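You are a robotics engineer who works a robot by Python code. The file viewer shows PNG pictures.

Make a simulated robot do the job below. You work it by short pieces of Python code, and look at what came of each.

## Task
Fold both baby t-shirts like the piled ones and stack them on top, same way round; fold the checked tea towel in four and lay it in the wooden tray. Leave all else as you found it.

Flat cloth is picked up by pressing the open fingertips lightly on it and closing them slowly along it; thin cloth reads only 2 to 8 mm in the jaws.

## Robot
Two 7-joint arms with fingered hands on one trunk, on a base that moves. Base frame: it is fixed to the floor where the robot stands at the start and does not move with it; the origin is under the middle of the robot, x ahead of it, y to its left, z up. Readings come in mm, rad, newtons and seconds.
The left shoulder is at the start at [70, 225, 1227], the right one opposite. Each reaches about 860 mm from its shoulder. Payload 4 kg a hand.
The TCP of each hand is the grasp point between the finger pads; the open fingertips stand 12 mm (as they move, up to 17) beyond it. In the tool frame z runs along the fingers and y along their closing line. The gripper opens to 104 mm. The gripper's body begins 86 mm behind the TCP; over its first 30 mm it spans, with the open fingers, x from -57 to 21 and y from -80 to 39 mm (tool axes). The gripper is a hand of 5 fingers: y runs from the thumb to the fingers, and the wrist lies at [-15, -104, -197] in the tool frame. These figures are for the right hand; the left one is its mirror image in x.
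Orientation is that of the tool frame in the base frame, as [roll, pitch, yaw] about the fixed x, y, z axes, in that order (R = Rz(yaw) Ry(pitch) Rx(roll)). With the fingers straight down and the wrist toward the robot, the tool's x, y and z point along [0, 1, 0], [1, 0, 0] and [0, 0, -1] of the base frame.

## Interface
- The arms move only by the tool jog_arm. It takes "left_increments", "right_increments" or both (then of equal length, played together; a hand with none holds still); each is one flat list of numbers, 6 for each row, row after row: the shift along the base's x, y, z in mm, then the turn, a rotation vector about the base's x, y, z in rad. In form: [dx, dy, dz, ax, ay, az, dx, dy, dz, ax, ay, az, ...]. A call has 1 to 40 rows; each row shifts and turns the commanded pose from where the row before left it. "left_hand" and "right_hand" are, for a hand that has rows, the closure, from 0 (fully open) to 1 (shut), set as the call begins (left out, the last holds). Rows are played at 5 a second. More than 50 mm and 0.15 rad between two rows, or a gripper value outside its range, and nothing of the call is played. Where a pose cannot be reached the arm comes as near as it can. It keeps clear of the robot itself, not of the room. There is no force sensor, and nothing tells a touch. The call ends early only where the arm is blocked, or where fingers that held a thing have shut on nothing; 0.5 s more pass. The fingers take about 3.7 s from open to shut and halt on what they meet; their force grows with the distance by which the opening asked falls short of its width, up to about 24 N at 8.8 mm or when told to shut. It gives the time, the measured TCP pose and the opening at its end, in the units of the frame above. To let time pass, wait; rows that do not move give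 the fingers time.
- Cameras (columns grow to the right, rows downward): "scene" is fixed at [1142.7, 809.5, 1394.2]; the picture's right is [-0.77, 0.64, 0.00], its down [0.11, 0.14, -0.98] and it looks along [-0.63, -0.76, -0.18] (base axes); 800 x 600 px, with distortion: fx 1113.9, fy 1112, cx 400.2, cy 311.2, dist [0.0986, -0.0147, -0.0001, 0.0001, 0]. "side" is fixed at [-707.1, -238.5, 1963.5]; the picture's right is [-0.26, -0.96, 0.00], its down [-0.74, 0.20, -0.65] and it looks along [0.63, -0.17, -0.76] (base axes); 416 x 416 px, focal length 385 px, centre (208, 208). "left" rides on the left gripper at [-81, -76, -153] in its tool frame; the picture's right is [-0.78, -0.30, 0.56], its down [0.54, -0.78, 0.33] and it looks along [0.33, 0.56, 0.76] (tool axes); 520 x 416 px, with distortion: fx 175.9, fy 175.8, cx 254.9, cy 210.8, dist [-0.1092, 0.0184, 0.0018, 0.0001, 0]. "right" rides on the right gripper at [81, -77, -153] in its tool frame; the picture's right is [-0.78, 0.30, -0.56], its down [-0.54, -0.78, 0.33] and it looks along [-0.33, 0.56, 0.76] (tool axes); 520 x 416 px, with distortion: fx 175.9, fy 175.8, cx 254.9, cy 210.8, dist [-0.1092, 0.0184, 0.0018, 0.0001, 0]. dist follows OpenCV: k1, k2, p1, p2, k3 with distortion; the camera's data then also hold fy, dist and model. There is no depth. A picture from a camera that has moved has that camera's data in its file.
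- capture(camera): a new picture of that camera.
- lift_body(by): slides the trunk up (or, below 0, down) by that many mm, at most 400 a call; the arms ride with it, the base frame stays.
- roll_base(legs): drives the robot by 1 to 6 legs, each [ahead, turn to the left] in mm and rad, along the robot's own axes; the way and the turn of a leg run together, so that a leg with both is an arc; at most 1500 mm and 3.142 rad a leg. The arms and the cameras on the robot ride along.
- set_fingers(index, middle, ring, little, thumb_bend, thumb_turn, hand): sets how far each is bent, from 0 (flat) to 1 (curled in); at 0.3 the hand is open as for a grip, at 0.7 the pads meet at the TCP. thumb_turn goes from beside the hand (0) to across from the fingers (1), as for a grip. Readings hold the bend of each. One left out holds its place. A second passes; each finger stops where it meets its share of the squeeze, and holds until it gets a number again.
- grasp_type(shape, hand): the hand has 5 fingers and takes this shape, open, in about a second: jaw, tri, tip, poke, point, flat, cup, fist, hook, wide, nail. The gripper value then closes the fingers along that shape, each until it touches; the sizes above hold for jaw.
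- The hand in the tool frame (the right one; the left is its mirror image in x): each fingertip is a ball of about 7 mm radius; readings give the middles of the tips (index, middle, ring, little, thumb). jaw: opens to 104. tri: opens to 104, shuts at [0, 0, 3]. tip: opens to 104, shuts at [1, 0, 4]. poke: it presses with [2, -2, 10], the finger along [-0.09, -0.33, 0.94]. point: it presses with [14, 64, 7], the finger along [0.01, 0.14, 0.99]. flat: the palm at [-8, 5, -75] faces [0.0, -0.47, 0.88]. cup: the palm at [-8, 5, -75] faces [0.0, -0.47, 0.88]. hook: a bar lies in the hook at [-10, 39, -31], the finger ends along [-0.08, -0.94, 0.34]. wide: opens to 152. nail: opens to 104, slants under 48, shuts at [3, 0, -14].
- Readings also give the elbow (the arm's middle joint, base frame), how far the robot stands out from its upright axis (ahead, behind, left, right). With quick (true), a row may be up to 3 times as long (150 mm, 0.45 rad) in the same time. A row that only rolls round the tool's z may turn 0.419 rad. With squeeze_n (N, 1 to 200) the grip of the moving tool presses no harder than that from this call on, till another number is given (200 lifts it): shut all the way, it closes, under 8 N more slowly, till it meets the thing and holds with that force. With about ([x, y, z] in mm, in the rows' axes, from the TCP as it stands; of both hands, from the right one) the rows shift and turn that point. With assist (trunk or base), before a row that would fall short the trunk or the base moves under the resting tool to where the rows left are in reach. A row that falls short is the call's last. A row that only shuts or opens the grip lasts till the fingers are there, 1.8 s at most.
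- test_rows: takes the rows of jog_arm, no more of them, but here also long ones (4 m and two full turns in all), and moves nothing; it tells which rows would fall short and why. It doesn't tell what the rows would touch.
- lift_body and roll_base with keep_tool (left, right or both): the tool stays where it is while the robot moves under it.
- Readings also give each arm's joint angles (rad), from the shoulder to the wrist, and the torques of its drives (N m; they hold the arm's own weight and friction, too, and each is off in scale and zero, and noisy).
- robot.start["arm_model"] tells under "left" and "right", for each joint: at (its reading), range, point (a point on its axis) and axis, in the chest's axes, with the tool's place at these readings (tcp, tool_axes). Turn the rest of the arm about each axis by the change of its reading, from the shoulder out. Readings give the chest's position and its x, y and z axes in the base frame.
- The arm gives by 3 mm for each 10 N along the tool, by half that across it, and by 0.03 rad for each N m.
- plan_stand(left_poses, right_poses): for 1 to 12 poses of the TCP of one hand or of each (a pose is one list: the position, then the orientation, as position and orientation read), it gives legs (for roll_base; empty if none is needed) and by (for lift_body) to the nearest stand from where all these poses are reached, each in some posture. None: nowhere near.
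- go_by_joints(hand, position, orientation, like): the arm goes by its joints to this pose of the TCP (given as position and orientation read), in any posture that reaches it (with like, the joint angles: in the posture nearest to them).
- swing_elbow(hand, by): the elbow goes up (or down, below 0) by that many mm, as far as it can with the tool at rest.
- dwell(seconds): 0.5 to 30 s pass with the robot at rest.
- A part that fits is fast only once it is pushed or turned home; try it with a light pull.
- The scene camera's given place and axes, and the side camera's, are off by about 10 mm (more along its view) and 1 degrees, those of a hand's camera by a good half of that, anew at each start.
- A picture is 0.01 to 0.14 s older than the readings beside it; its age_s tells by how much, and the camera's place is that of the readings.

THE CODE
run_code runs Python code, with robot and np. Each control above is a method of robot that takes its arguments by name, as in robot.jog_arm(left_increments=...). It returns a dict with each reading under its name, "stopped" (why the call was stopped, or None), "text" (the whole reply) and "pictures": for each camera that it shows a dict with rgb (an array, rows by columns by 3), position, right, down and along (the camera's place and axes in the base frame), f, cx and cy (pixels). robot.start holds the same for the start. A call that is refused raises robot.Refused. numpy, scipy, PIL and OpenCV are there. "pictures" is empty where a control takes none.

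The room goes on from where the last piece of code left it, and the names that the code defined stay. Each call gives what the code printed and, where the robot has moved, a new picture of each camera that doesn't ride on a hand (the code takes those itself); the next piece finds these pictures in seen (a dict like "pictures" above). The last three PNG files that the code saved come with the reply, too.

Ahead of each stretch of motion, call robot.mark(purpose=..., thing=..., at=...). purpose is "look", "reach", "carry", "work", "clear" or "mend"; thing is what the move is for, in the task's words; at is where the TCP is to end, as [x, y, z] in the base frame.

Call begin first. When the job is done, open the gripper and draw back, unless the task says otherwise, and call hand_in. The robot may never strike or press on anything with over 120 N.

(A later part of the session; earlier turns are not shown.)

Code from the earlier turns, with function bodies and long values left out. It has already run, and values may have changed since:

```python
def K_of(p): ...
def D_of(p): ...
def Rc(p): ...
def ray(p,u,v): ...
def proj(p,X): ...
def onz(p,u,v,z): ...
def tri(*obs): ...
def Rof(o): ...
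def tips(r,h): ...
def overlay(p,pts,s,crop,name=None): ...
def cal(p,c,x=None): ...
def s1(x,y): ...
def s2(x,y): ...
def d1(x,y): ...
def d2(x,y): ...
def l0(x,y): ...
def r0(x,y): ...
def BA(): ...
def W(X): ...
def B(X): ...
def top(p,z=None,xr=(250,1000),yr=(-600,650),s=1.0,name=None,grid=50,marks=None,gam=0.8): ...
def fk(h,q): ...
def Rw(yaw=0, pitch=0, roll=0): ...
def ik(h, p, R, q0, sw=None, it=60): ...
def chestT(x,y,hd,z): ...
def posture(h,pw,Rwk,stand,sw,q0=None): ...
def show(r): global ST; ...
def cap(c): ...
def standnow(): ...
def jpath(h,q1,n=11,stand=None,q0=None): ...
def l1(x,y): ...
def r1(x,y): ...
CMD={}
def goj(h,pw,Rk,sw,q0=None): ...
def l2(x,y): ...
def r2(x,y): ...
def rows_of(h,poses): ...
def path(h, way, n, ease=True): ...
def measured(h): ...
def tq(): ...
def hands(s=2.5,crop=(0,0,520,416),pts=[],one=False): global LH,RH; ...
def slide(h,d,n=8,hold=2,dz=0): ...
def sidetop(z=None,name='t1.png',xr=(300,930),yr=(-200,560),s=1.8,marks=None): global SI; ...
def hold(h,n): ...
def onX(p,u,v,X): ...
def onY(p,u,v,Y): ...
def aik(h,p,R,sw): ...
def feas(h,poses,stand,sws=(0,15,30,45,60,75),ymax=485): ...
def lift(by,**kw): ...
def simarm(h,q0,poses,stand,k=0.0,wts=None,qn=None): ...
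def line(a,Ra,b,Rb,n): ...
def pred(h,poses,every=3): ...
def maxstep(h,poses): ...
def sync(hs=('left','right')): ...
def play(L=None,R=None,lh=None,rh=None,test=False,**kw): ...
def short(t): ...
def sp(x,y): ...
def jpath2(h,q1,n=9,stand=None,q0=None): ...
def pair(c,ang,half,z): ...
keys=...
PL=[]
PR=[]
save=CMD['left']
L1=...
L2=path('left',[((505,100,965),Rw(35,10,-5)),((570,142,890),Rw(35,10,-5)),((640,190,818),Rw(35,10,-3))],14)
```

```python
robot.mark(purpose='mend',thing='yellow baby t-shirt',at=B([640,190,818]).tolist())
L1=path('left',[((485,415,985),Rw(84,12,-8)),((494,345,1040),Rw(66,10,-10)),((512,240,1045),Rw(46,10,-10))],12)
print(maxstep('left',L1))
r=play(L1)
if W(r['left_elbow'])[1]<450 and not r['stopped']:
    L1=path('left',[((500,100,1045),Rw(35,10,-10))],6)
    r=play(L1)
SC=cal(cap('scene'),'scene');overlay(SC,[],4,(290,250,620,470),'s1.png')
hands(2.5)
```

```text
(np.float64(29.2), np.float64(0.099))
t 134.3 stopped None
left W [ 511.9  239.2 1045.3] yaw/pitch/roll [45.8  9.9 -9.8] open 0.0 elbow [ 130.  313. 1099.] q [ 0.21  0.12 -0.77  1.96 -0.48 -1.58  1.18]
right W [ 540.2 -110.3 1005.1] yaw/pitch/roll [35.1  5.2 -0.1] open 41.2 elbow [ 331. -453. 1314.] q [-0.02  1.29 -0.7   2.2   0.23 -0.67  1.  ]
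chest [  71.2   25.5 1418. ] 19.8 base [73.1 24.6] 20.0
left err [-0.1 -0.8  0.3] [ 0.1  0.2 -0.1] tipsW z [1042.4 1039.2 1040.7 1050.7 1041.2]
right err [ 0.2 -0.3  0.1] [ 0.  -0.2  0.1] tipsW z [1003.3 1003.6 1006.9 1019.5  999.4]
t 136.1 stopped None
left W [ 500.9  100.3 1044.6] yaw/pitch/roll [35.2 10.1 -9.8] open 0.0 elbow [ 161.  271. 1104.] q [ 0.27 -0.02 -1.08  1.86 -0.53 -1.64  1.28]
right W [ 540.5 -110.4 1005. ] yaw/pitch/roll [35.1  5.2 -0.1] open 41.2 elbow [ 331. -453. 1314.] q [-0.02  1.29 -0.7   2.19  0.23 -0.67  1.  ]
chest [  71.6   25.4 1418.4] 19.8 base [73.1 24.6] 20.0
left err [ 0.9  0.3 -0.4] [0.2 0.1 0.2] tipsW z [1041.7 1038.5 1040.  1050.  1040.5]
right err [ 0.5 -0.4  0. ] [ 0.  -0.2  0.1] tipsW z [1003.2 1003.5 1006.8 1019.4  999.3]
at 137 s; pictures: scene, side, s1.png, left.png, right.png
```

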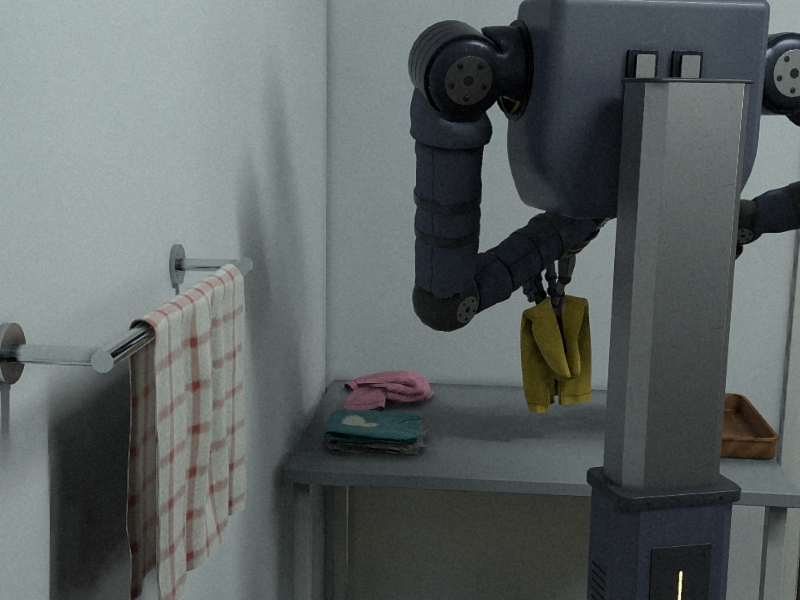

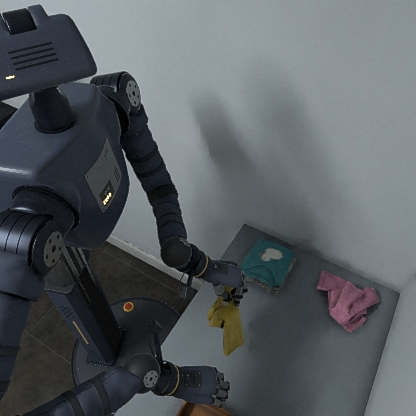

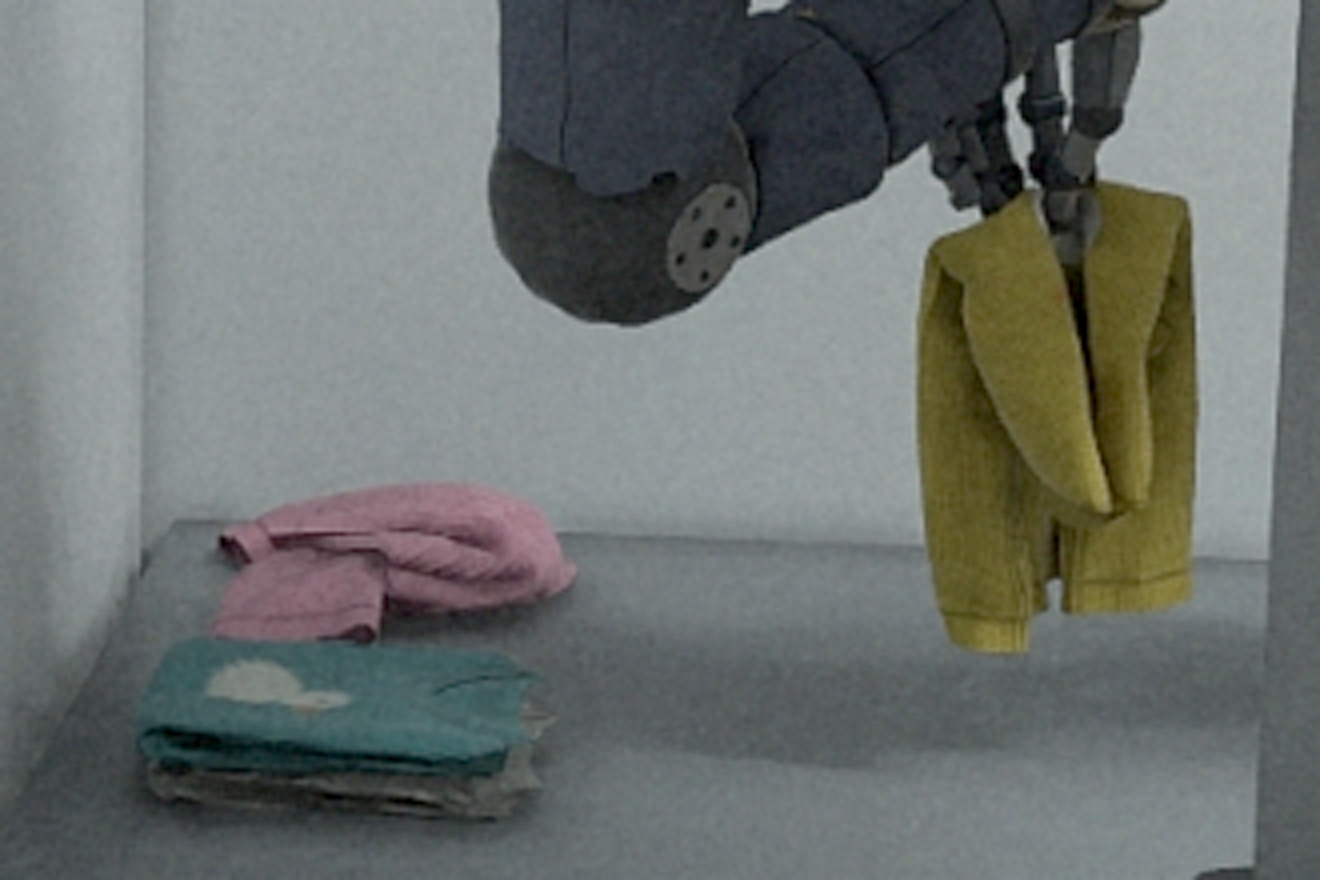

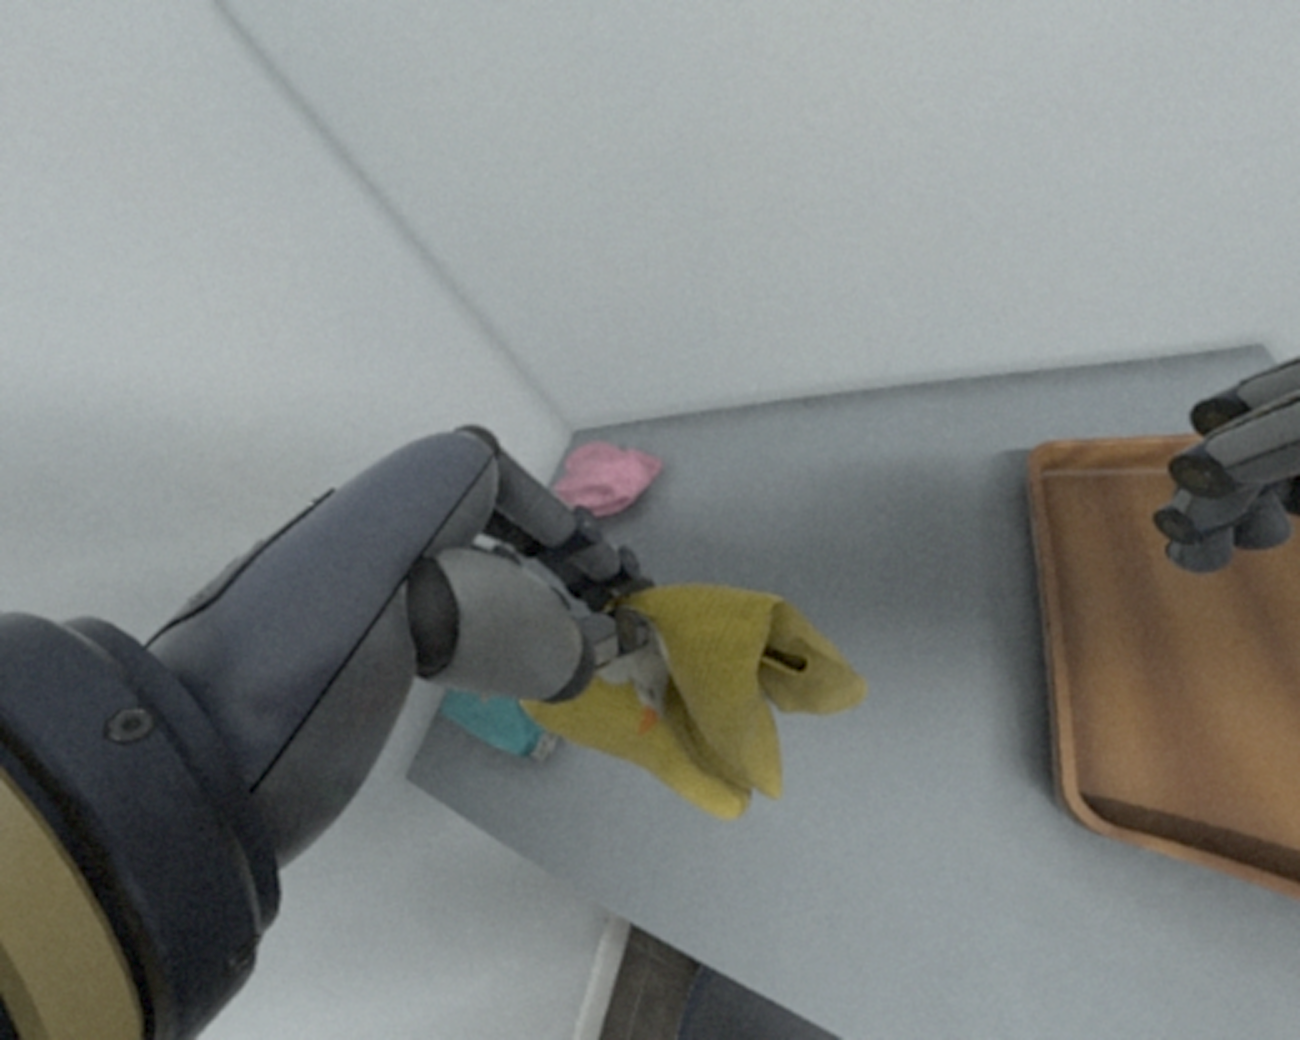

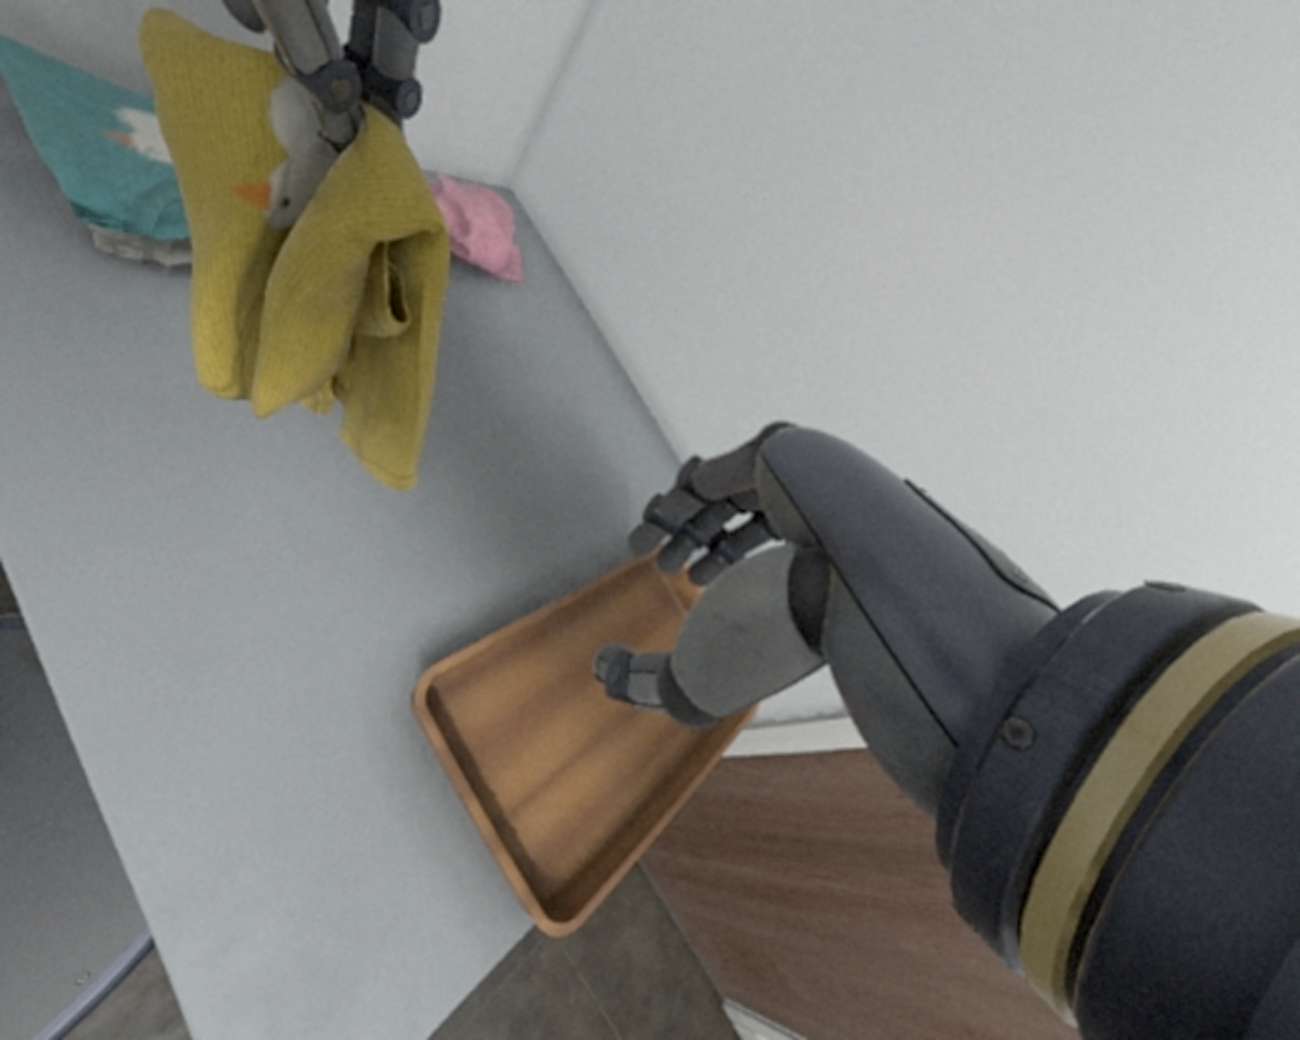

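```python
print(tri((SC,587.5,401),(RH,164.8,194.8),(LH,346,275)))
SI=cal(cap('side'),'side');overlay(SI,[],12,(185,270,275,370),'s2.png')
print(tri((SC,526,412),(RH,88,157)))
print(tri((SC,566,377.5),(LH,296,326)),tri((SC,575,376),(LH,311,318),(RH,104,166)))
```

```text
(array([-362.6, -393.5,  858.6]), [1.0, 1.3, 0.6])
(array([-228.9, -410.5,  853.7]), [7.0, 7.0])
(array([-261.3, -360. ,  924.6]), [0.2, 0.2]) (array([-284.4, -359. ,  923.1]), [1.3, 0.8, 1.5])
at 139 s; pictures: s2.png
```

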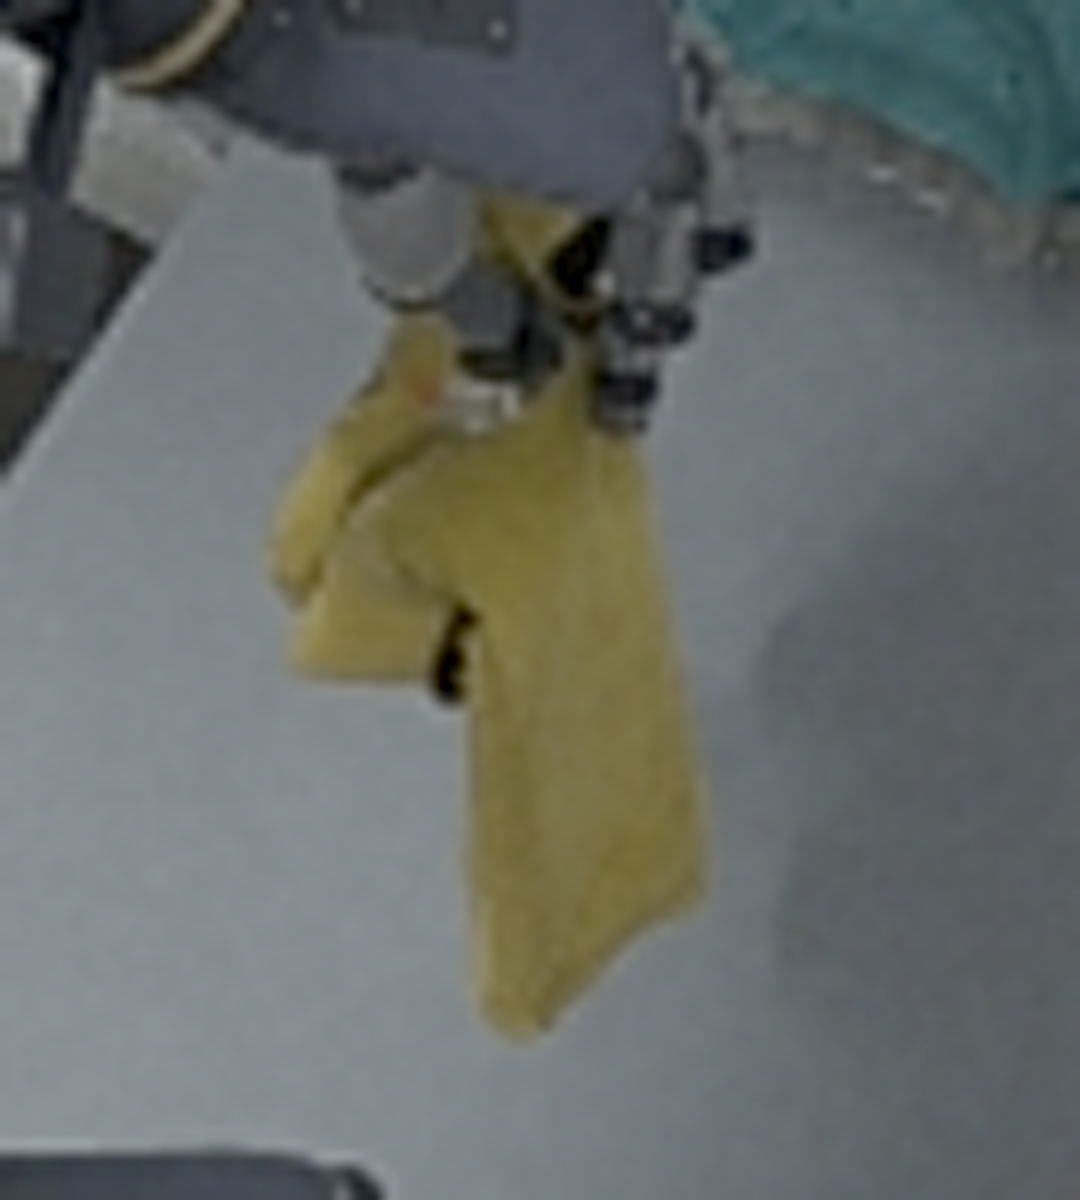

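```python
r=lift(-60)
L2=path('left',[((520,115,952),Rw(36,10,-8)),((585,163,880),Rw(36,10,-5)),((655,214,815),Rw(36,10,0))],13)
pred('left',L2,4);print(maxstep('left',L2))
r=play(L2)
hands(2.5);sidetop(795,xr=(400,800),yr=(-50,350),s=2.5);None
```

```text
t 140.8 stopped None
left W [500.7 100.2 985.9] yaw/pitch/roll [35.2 10.1 -9.9] open 0.0 elbow [ 162.  272. 1043.] q [ 0.28 -0.02 -1.08  1.87 -0.53 -1.64  1.27]
right W [ 540.6 -110.5  945.8] yaw/pitch/roll [35.   5.2 -0.1] open 41.2 elbow [ 333. -453. 1255.] q [-0.02  1.3  -0.7   2.2   0.23 -0.67  1.  ]
chest [  71.3   25.3 1357.9] 19.8 base [73.1 24.6] 20.0
    left 3 [535. 126. 933.] E [ 172.  279. 1047.] [ 0.31 -0.01 -1.04  1.66 -0.5  -1.5   1.33]
    left 7 [595. 170. 870.] E [ 207.  283. 1063.] [ 0.42 -0.04 -0.98  1.3  -0.45 -1.27  1.37]
    left 11 [647. 208. 822.] E [ 257.  265. 1093.] [ 0.58 -0.14 -0.96  0.84 -0.44 -1.04  1.43]
    left 12 [655. 214. 815.] E [ 268.  259. 1100.] [ 0.61 -0.17 -0.96  0.74 -0.44 -1.    1.45]
(np.float64(24.9), np.float64(0.019))
t 144.0 stopped None
left W [655.8 213.9 815.5] yaw/pitch/roll [36.   9.8 -0.1] open 0.0 elbow [ 287.  283. 1119.] q [ 0.73 -0.11 -1.28  0.74 -0.18 -1.03  1.6 ]
right W [ 540.5 -110.5  945.4] yaw/pitch/roll [35.1  5.2 -0.1] open 41.2 elbow [ 332. -452. 1255.] q [-0.02  1.29 -0.7   2.2   0.23 -0.67  1.  ]
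chest [  71.2   25.2 1358.3] 19.8 base [73.1 24.6] 20.0
left err [ 0.8 -0.1  0.5] [-0.2  0.1 -0. ] tipsW z [811.5 811.1 815.6 828.2 811.9]
right err [ 0.5 -0.5  0.4] [ 0.  -0.2  0.1] tipsW z [943.6 943.9 947.2 959.8 939.7]
at 144 s; pictures: scene, side, left.png, right.png, t1.png
```

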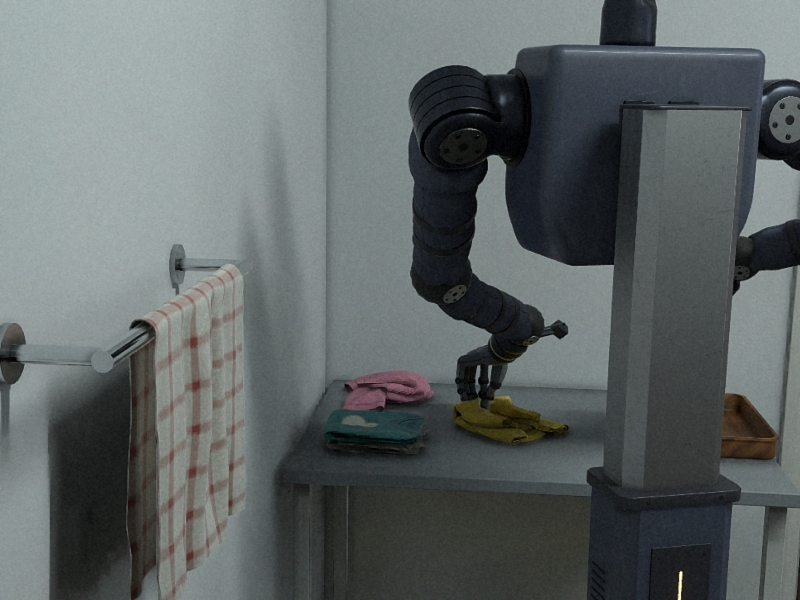

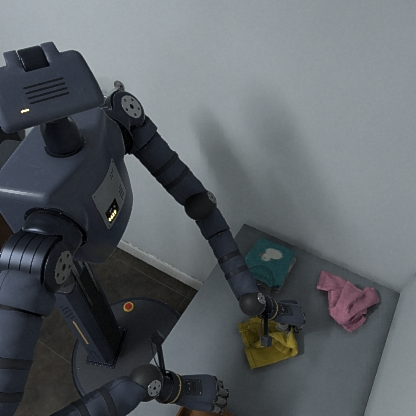

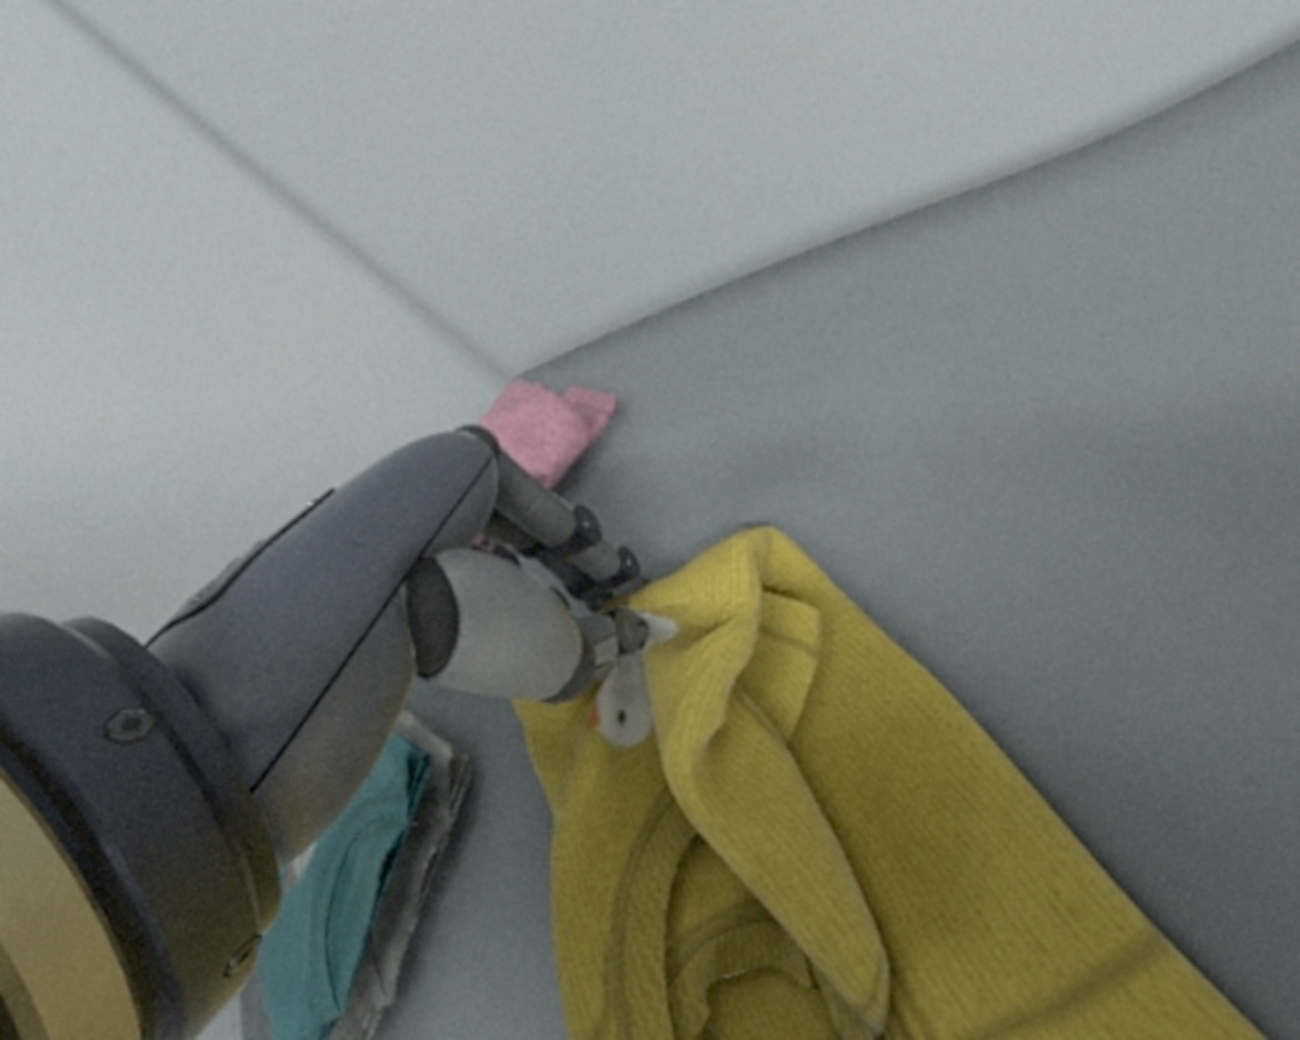

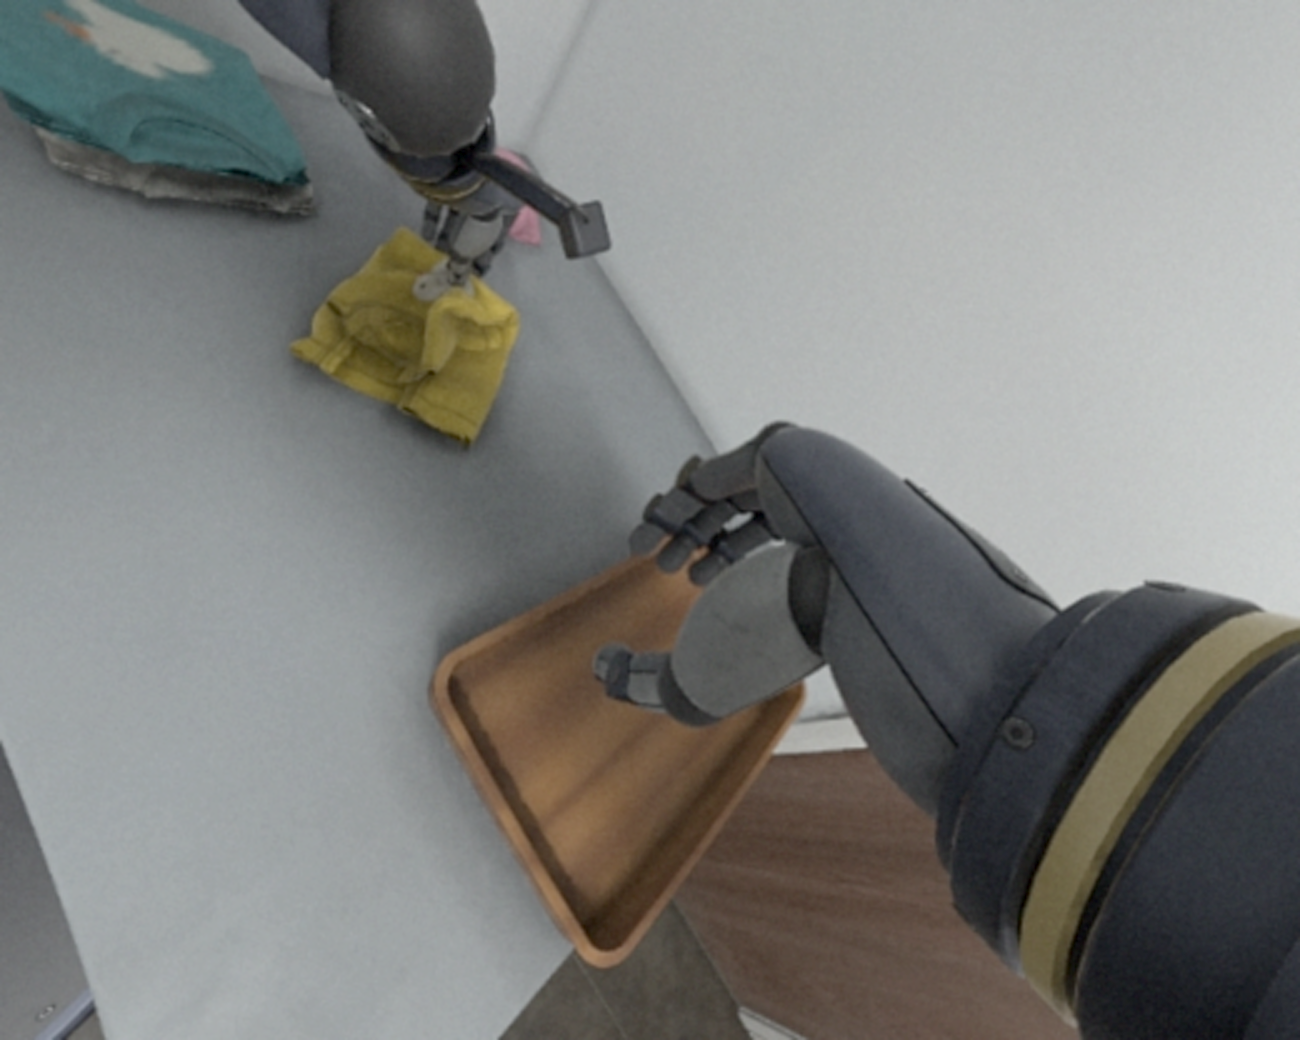

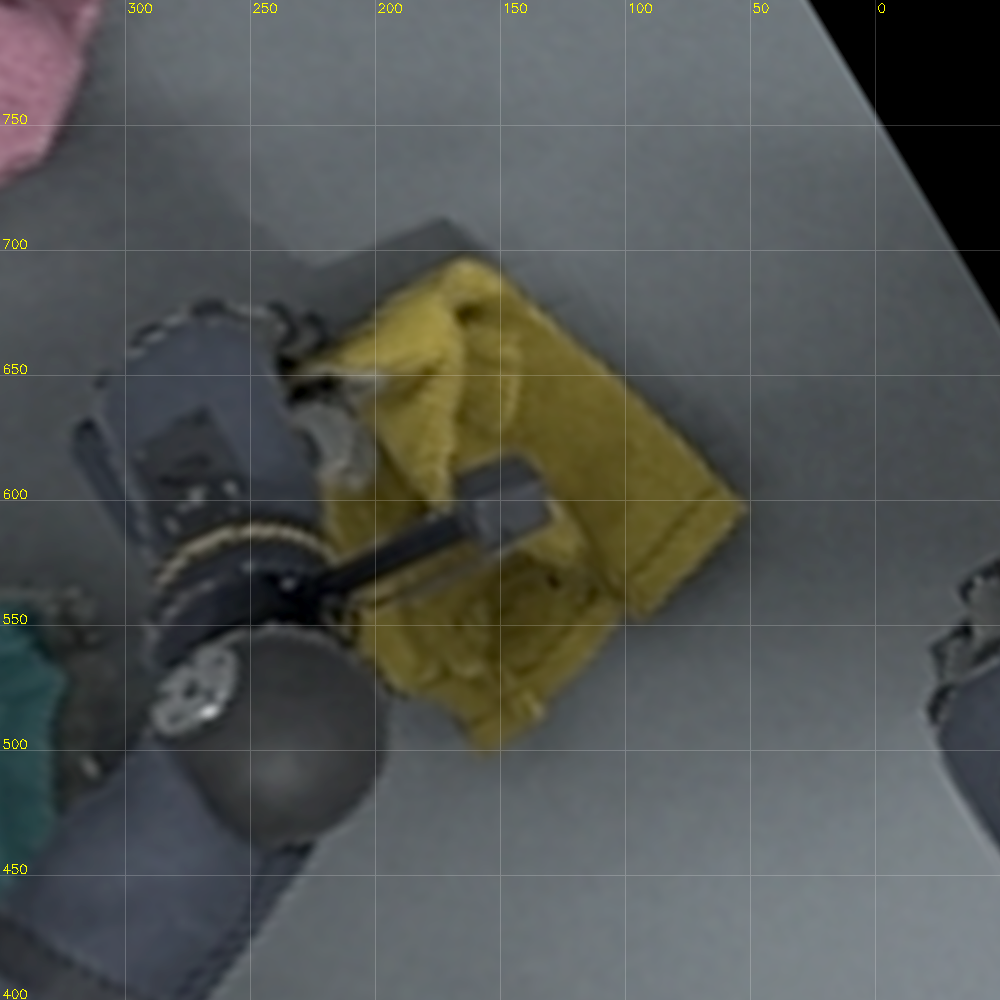

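```python
robot.mark(purpose='clear',thing='yellow baby t-shirt',at=B([590,275,910]).tolist())
p,R_=CMD['left']
Lp=[(p,R_)]*3
r=play(Lp,lh=0.6)
Lp=path('left',[((652,216,865),Rw(38,10,-3)),((600,270,915),Rw(42,8,-12))],8)
r=play(Lp)
hands(2.5);sidetop(795,xr=(400,800),yr=(-50,350),s=2.5);None
```

```text
t 145.6 stopped None
left W [655.5 214.2 815.4] yaw/pitch/roll [36.   9.8 -0.1] open 42.8 elbow [ 287.  283. 1119.] q [ 0.73 -0.11 -1.28  0.74 -0.18 -1.03  1.6 ]
right W [ 540.4 -110.5  945.3] yaw/pitch/roll [35.1  5.2 -0.1] open 41.2 elbow [ 332. -452. 1255.] q [-0.02  1.29 -0.7   2.19  0.23 -0.67  1.  ]
chest [  71.2   25.4 1358.3] 19.8 base [73.1 24.6] 20.0
left err [0.5 0.2 0.4] [-0.2  0.1 -0. ] tipsW z [816.3 816.3 820.1 832.8 806.8]
right err [ 0.4 -0.5  0.3] [ 0.  -0.2  0.1] tipsW z [943.5 943.8 947.1 959.7 939.6]
t 147.8 stopped None
left W [599.4 269.8 916. ] yaw/pitch/roll [ 41.9   7.9 -12. ] open 42.8 elbow [ 229.  423. 1125.] q [ 0.72  0.35 -1.26  1.54 -0.01 -1.29  1.68]
right W [ 539.8 -110.3  945.6] yaw/pitch/roll [35.1  5.2 -0.1] open 41.2 elbow [ 332. -452. 1255.] q [-0.02  1.29 -0.7   2.2   0.23 -0.67  1.  ]
chest [  71.    25.6 1358.4] 19.8 base [73.1 24.6] 20.0
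left err [-0.6 -0.2  1. ] [-0.1  0.1 -0.1] tipsW z [917.2 913.7 914.3 923.4 908.5]
right err [-0.2 -0.3  0.6] [ 0.  -0.2  0.1] tipsW z [943.8 944.1 947.4 960.  939.9]
at 148 s; pictures: scene, side, left.png, right.png, t1.png
```

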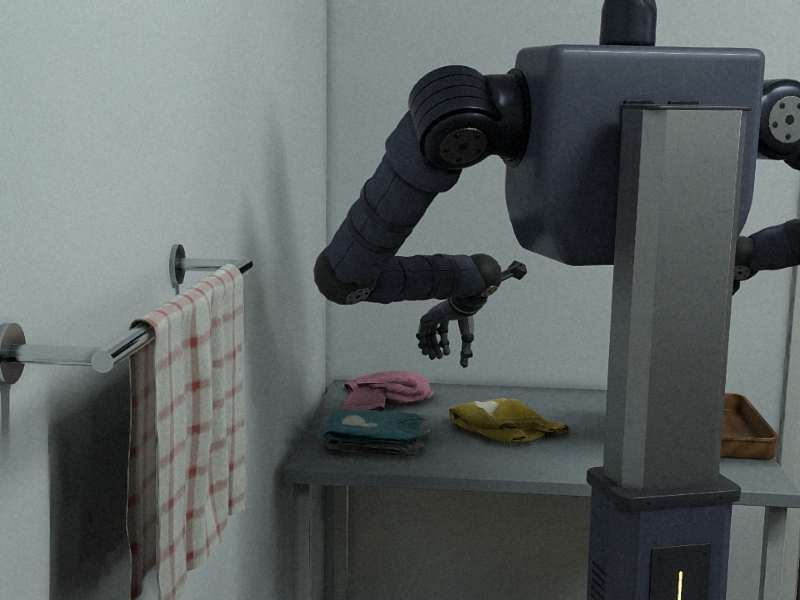

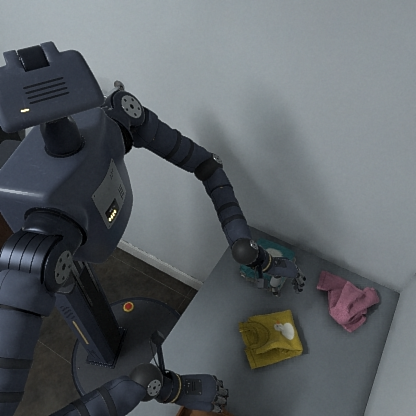

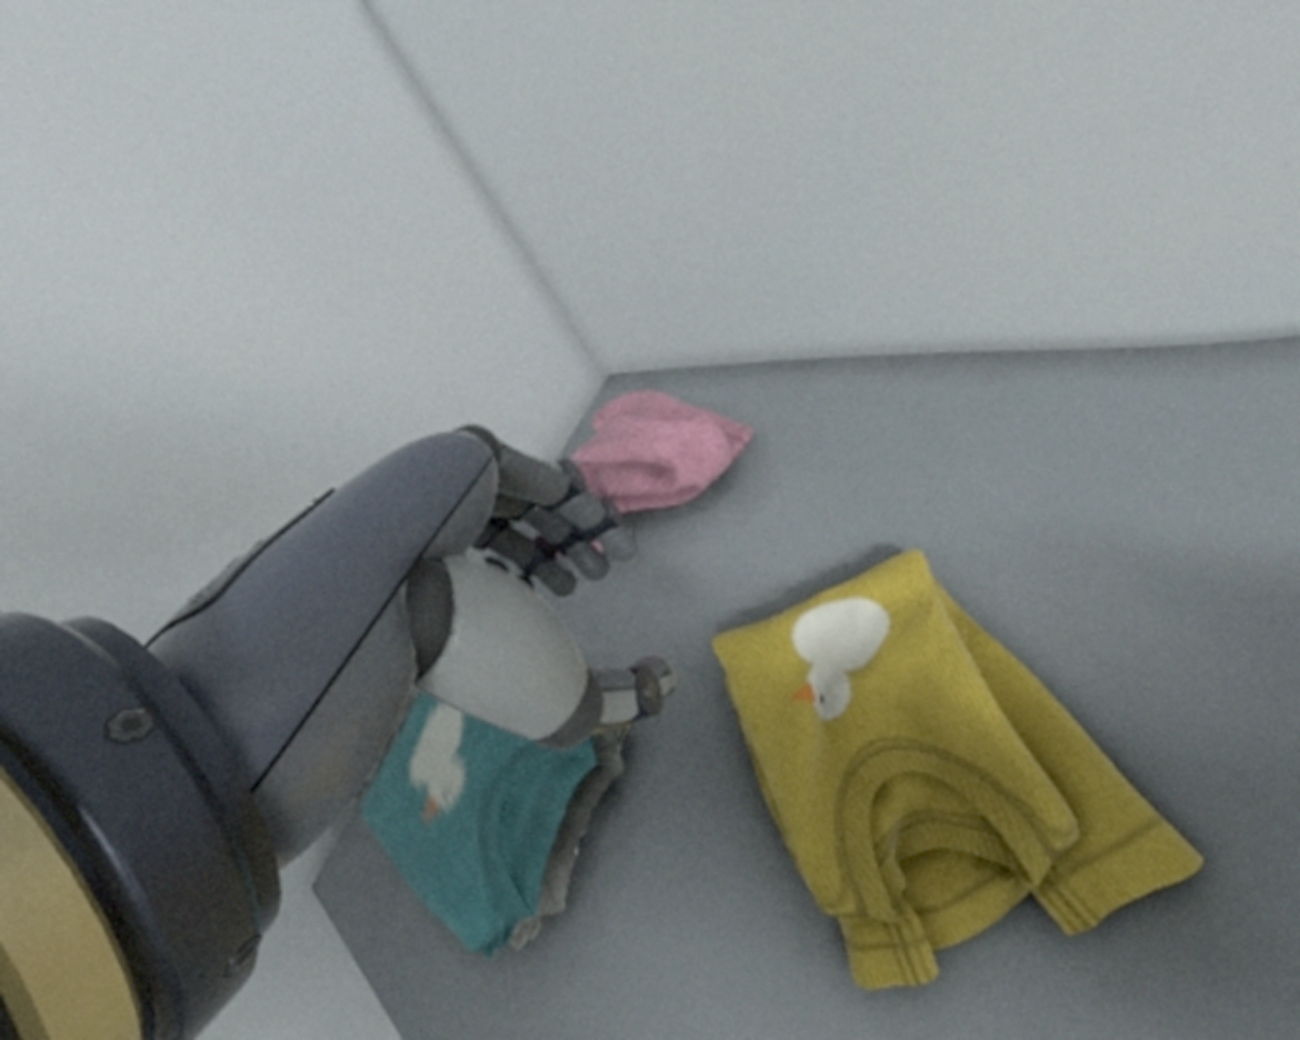

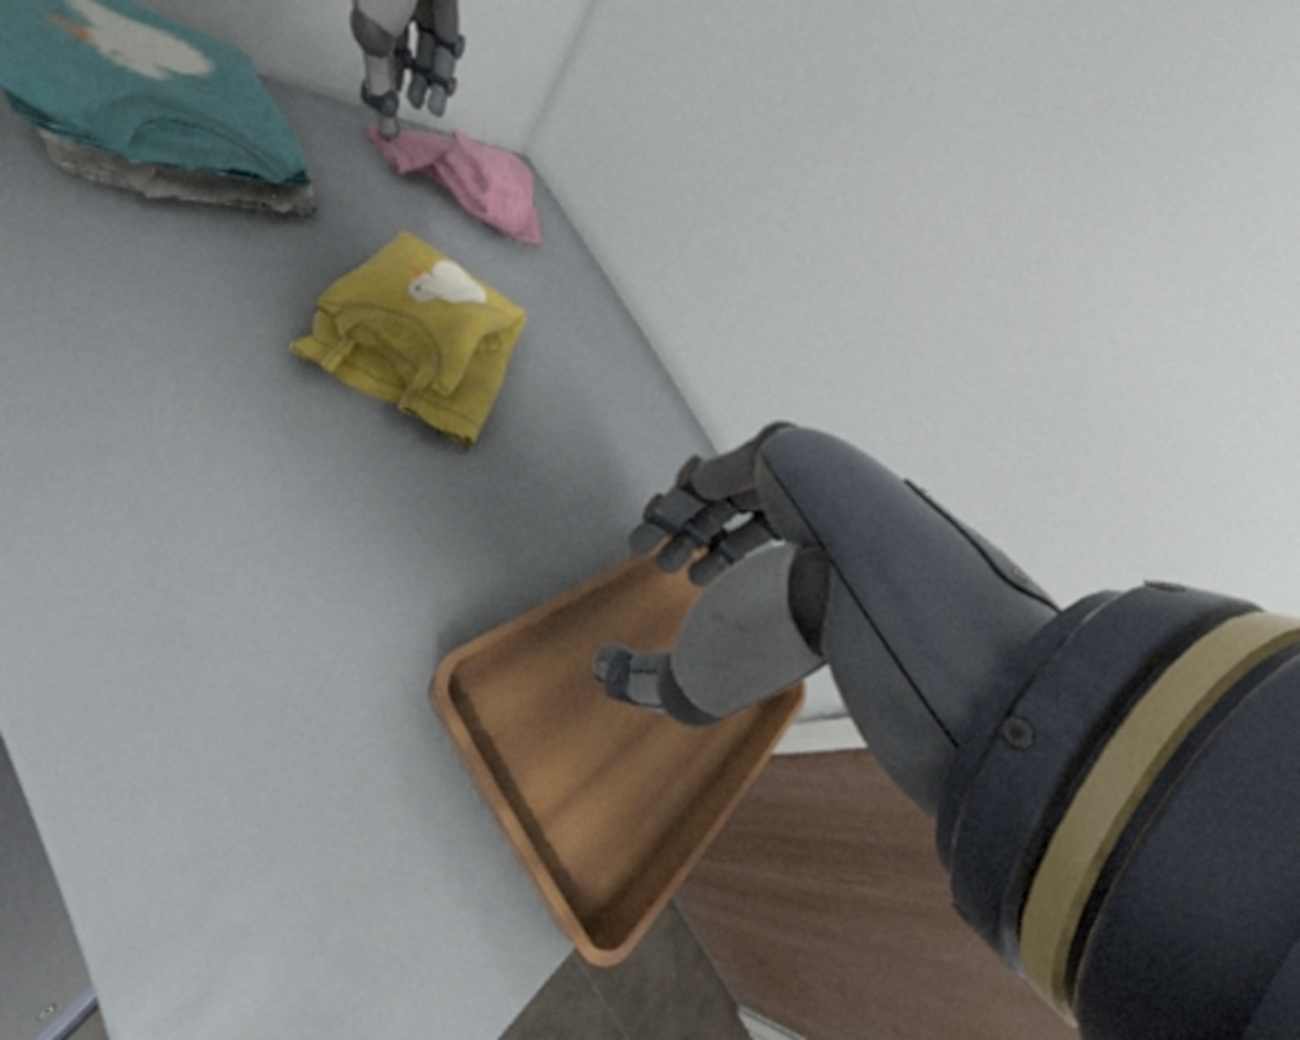

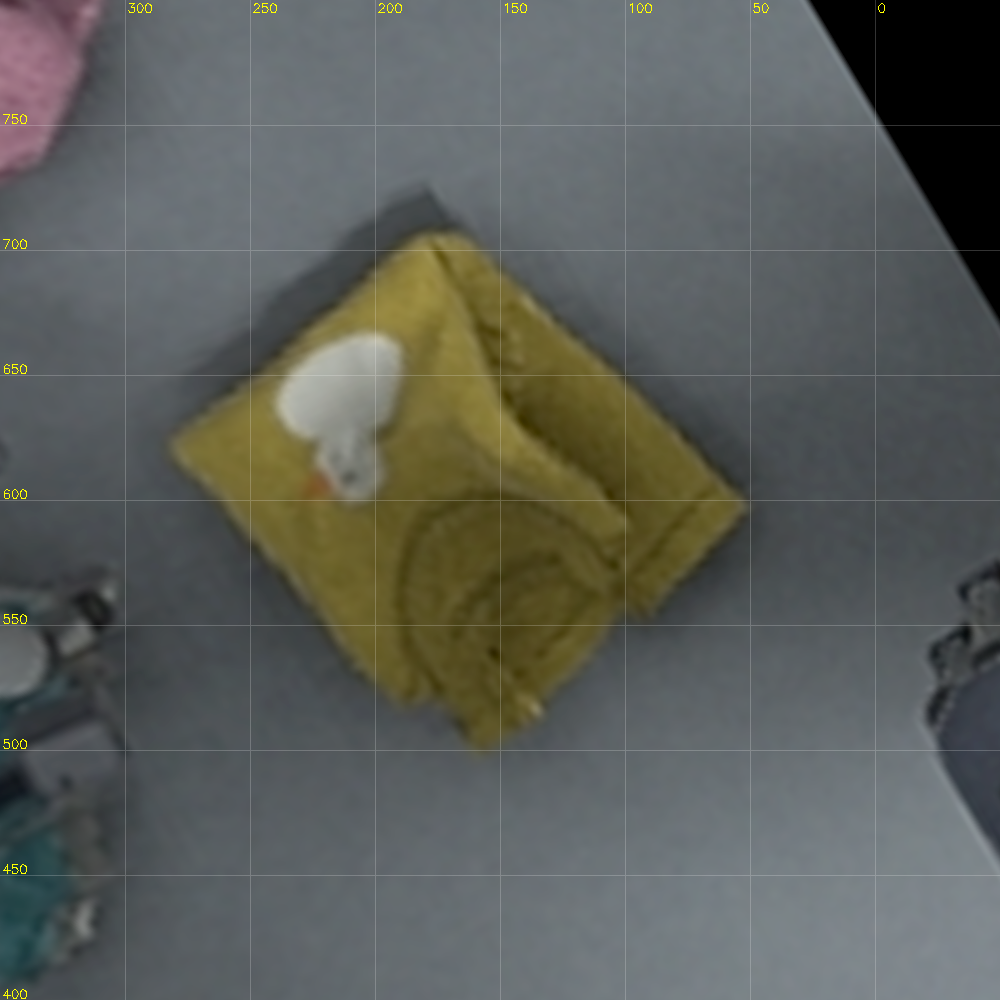

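```python
SC=cal(cap('scene'),'scene');overlay(SC,[],9,(435,380,585,460),'s1.png')
top(LH,800,xr=(460,760),yr=(20,320),s=3.5,name='t2.png')
overlay(RH,[],11,(105,80,225,190),'s2.png')
def T(*o):
    X,e=tri(*o);return W(X).round(1),e
print('foldL',T((LH,713/2.5,640/2.5),(RH,403/2.5,232/2.5)))
print('foldR',T((LH,920/2.5,552/2.5),(RH,526/2.5,314/2.5)))
print('hemR',T((LH,1202/2.5,860/2.5),(RH,472/2.5,441/2.5)))
print('hemL',T((LH,860/2.5,987/2.5),(RH,292/2.5,347/2.5)))
print('shR',T((LH,1077/2.5,835/2.5),(RH,452/2.5,390/2.5)))
print('shL',T((LH,822/2.5,908/2.5),(RH,317/2.5,305/2.5)))
print('duck eye',T((LH,822/2.5,699/2.5),(RH,418/2.5,287/2.5)))
```

```text
foldL (array([625.6, 276.4, 804.3]), [0.2, 0.2])
foldR (array([707.8, 172.3, 808.3]), [0.4, 0.4])
hemR (array([598.1,  54.4, 791.2]), [0.1, 0.1])
hemL (array([499.2, 158. , 792.4]), [1.6, 1.6])
shR (array([590.6,  93.8, 808. ]), [2.8, 2.8])
shL (array([522.4, 180.4, 809.2]), [0.8, 0.8])
duck eye (array([611.8, 205.8, 804.5]), [0.4, 0.4])
at 148 s; pictures: s1.png, t2.png, s2.png
```

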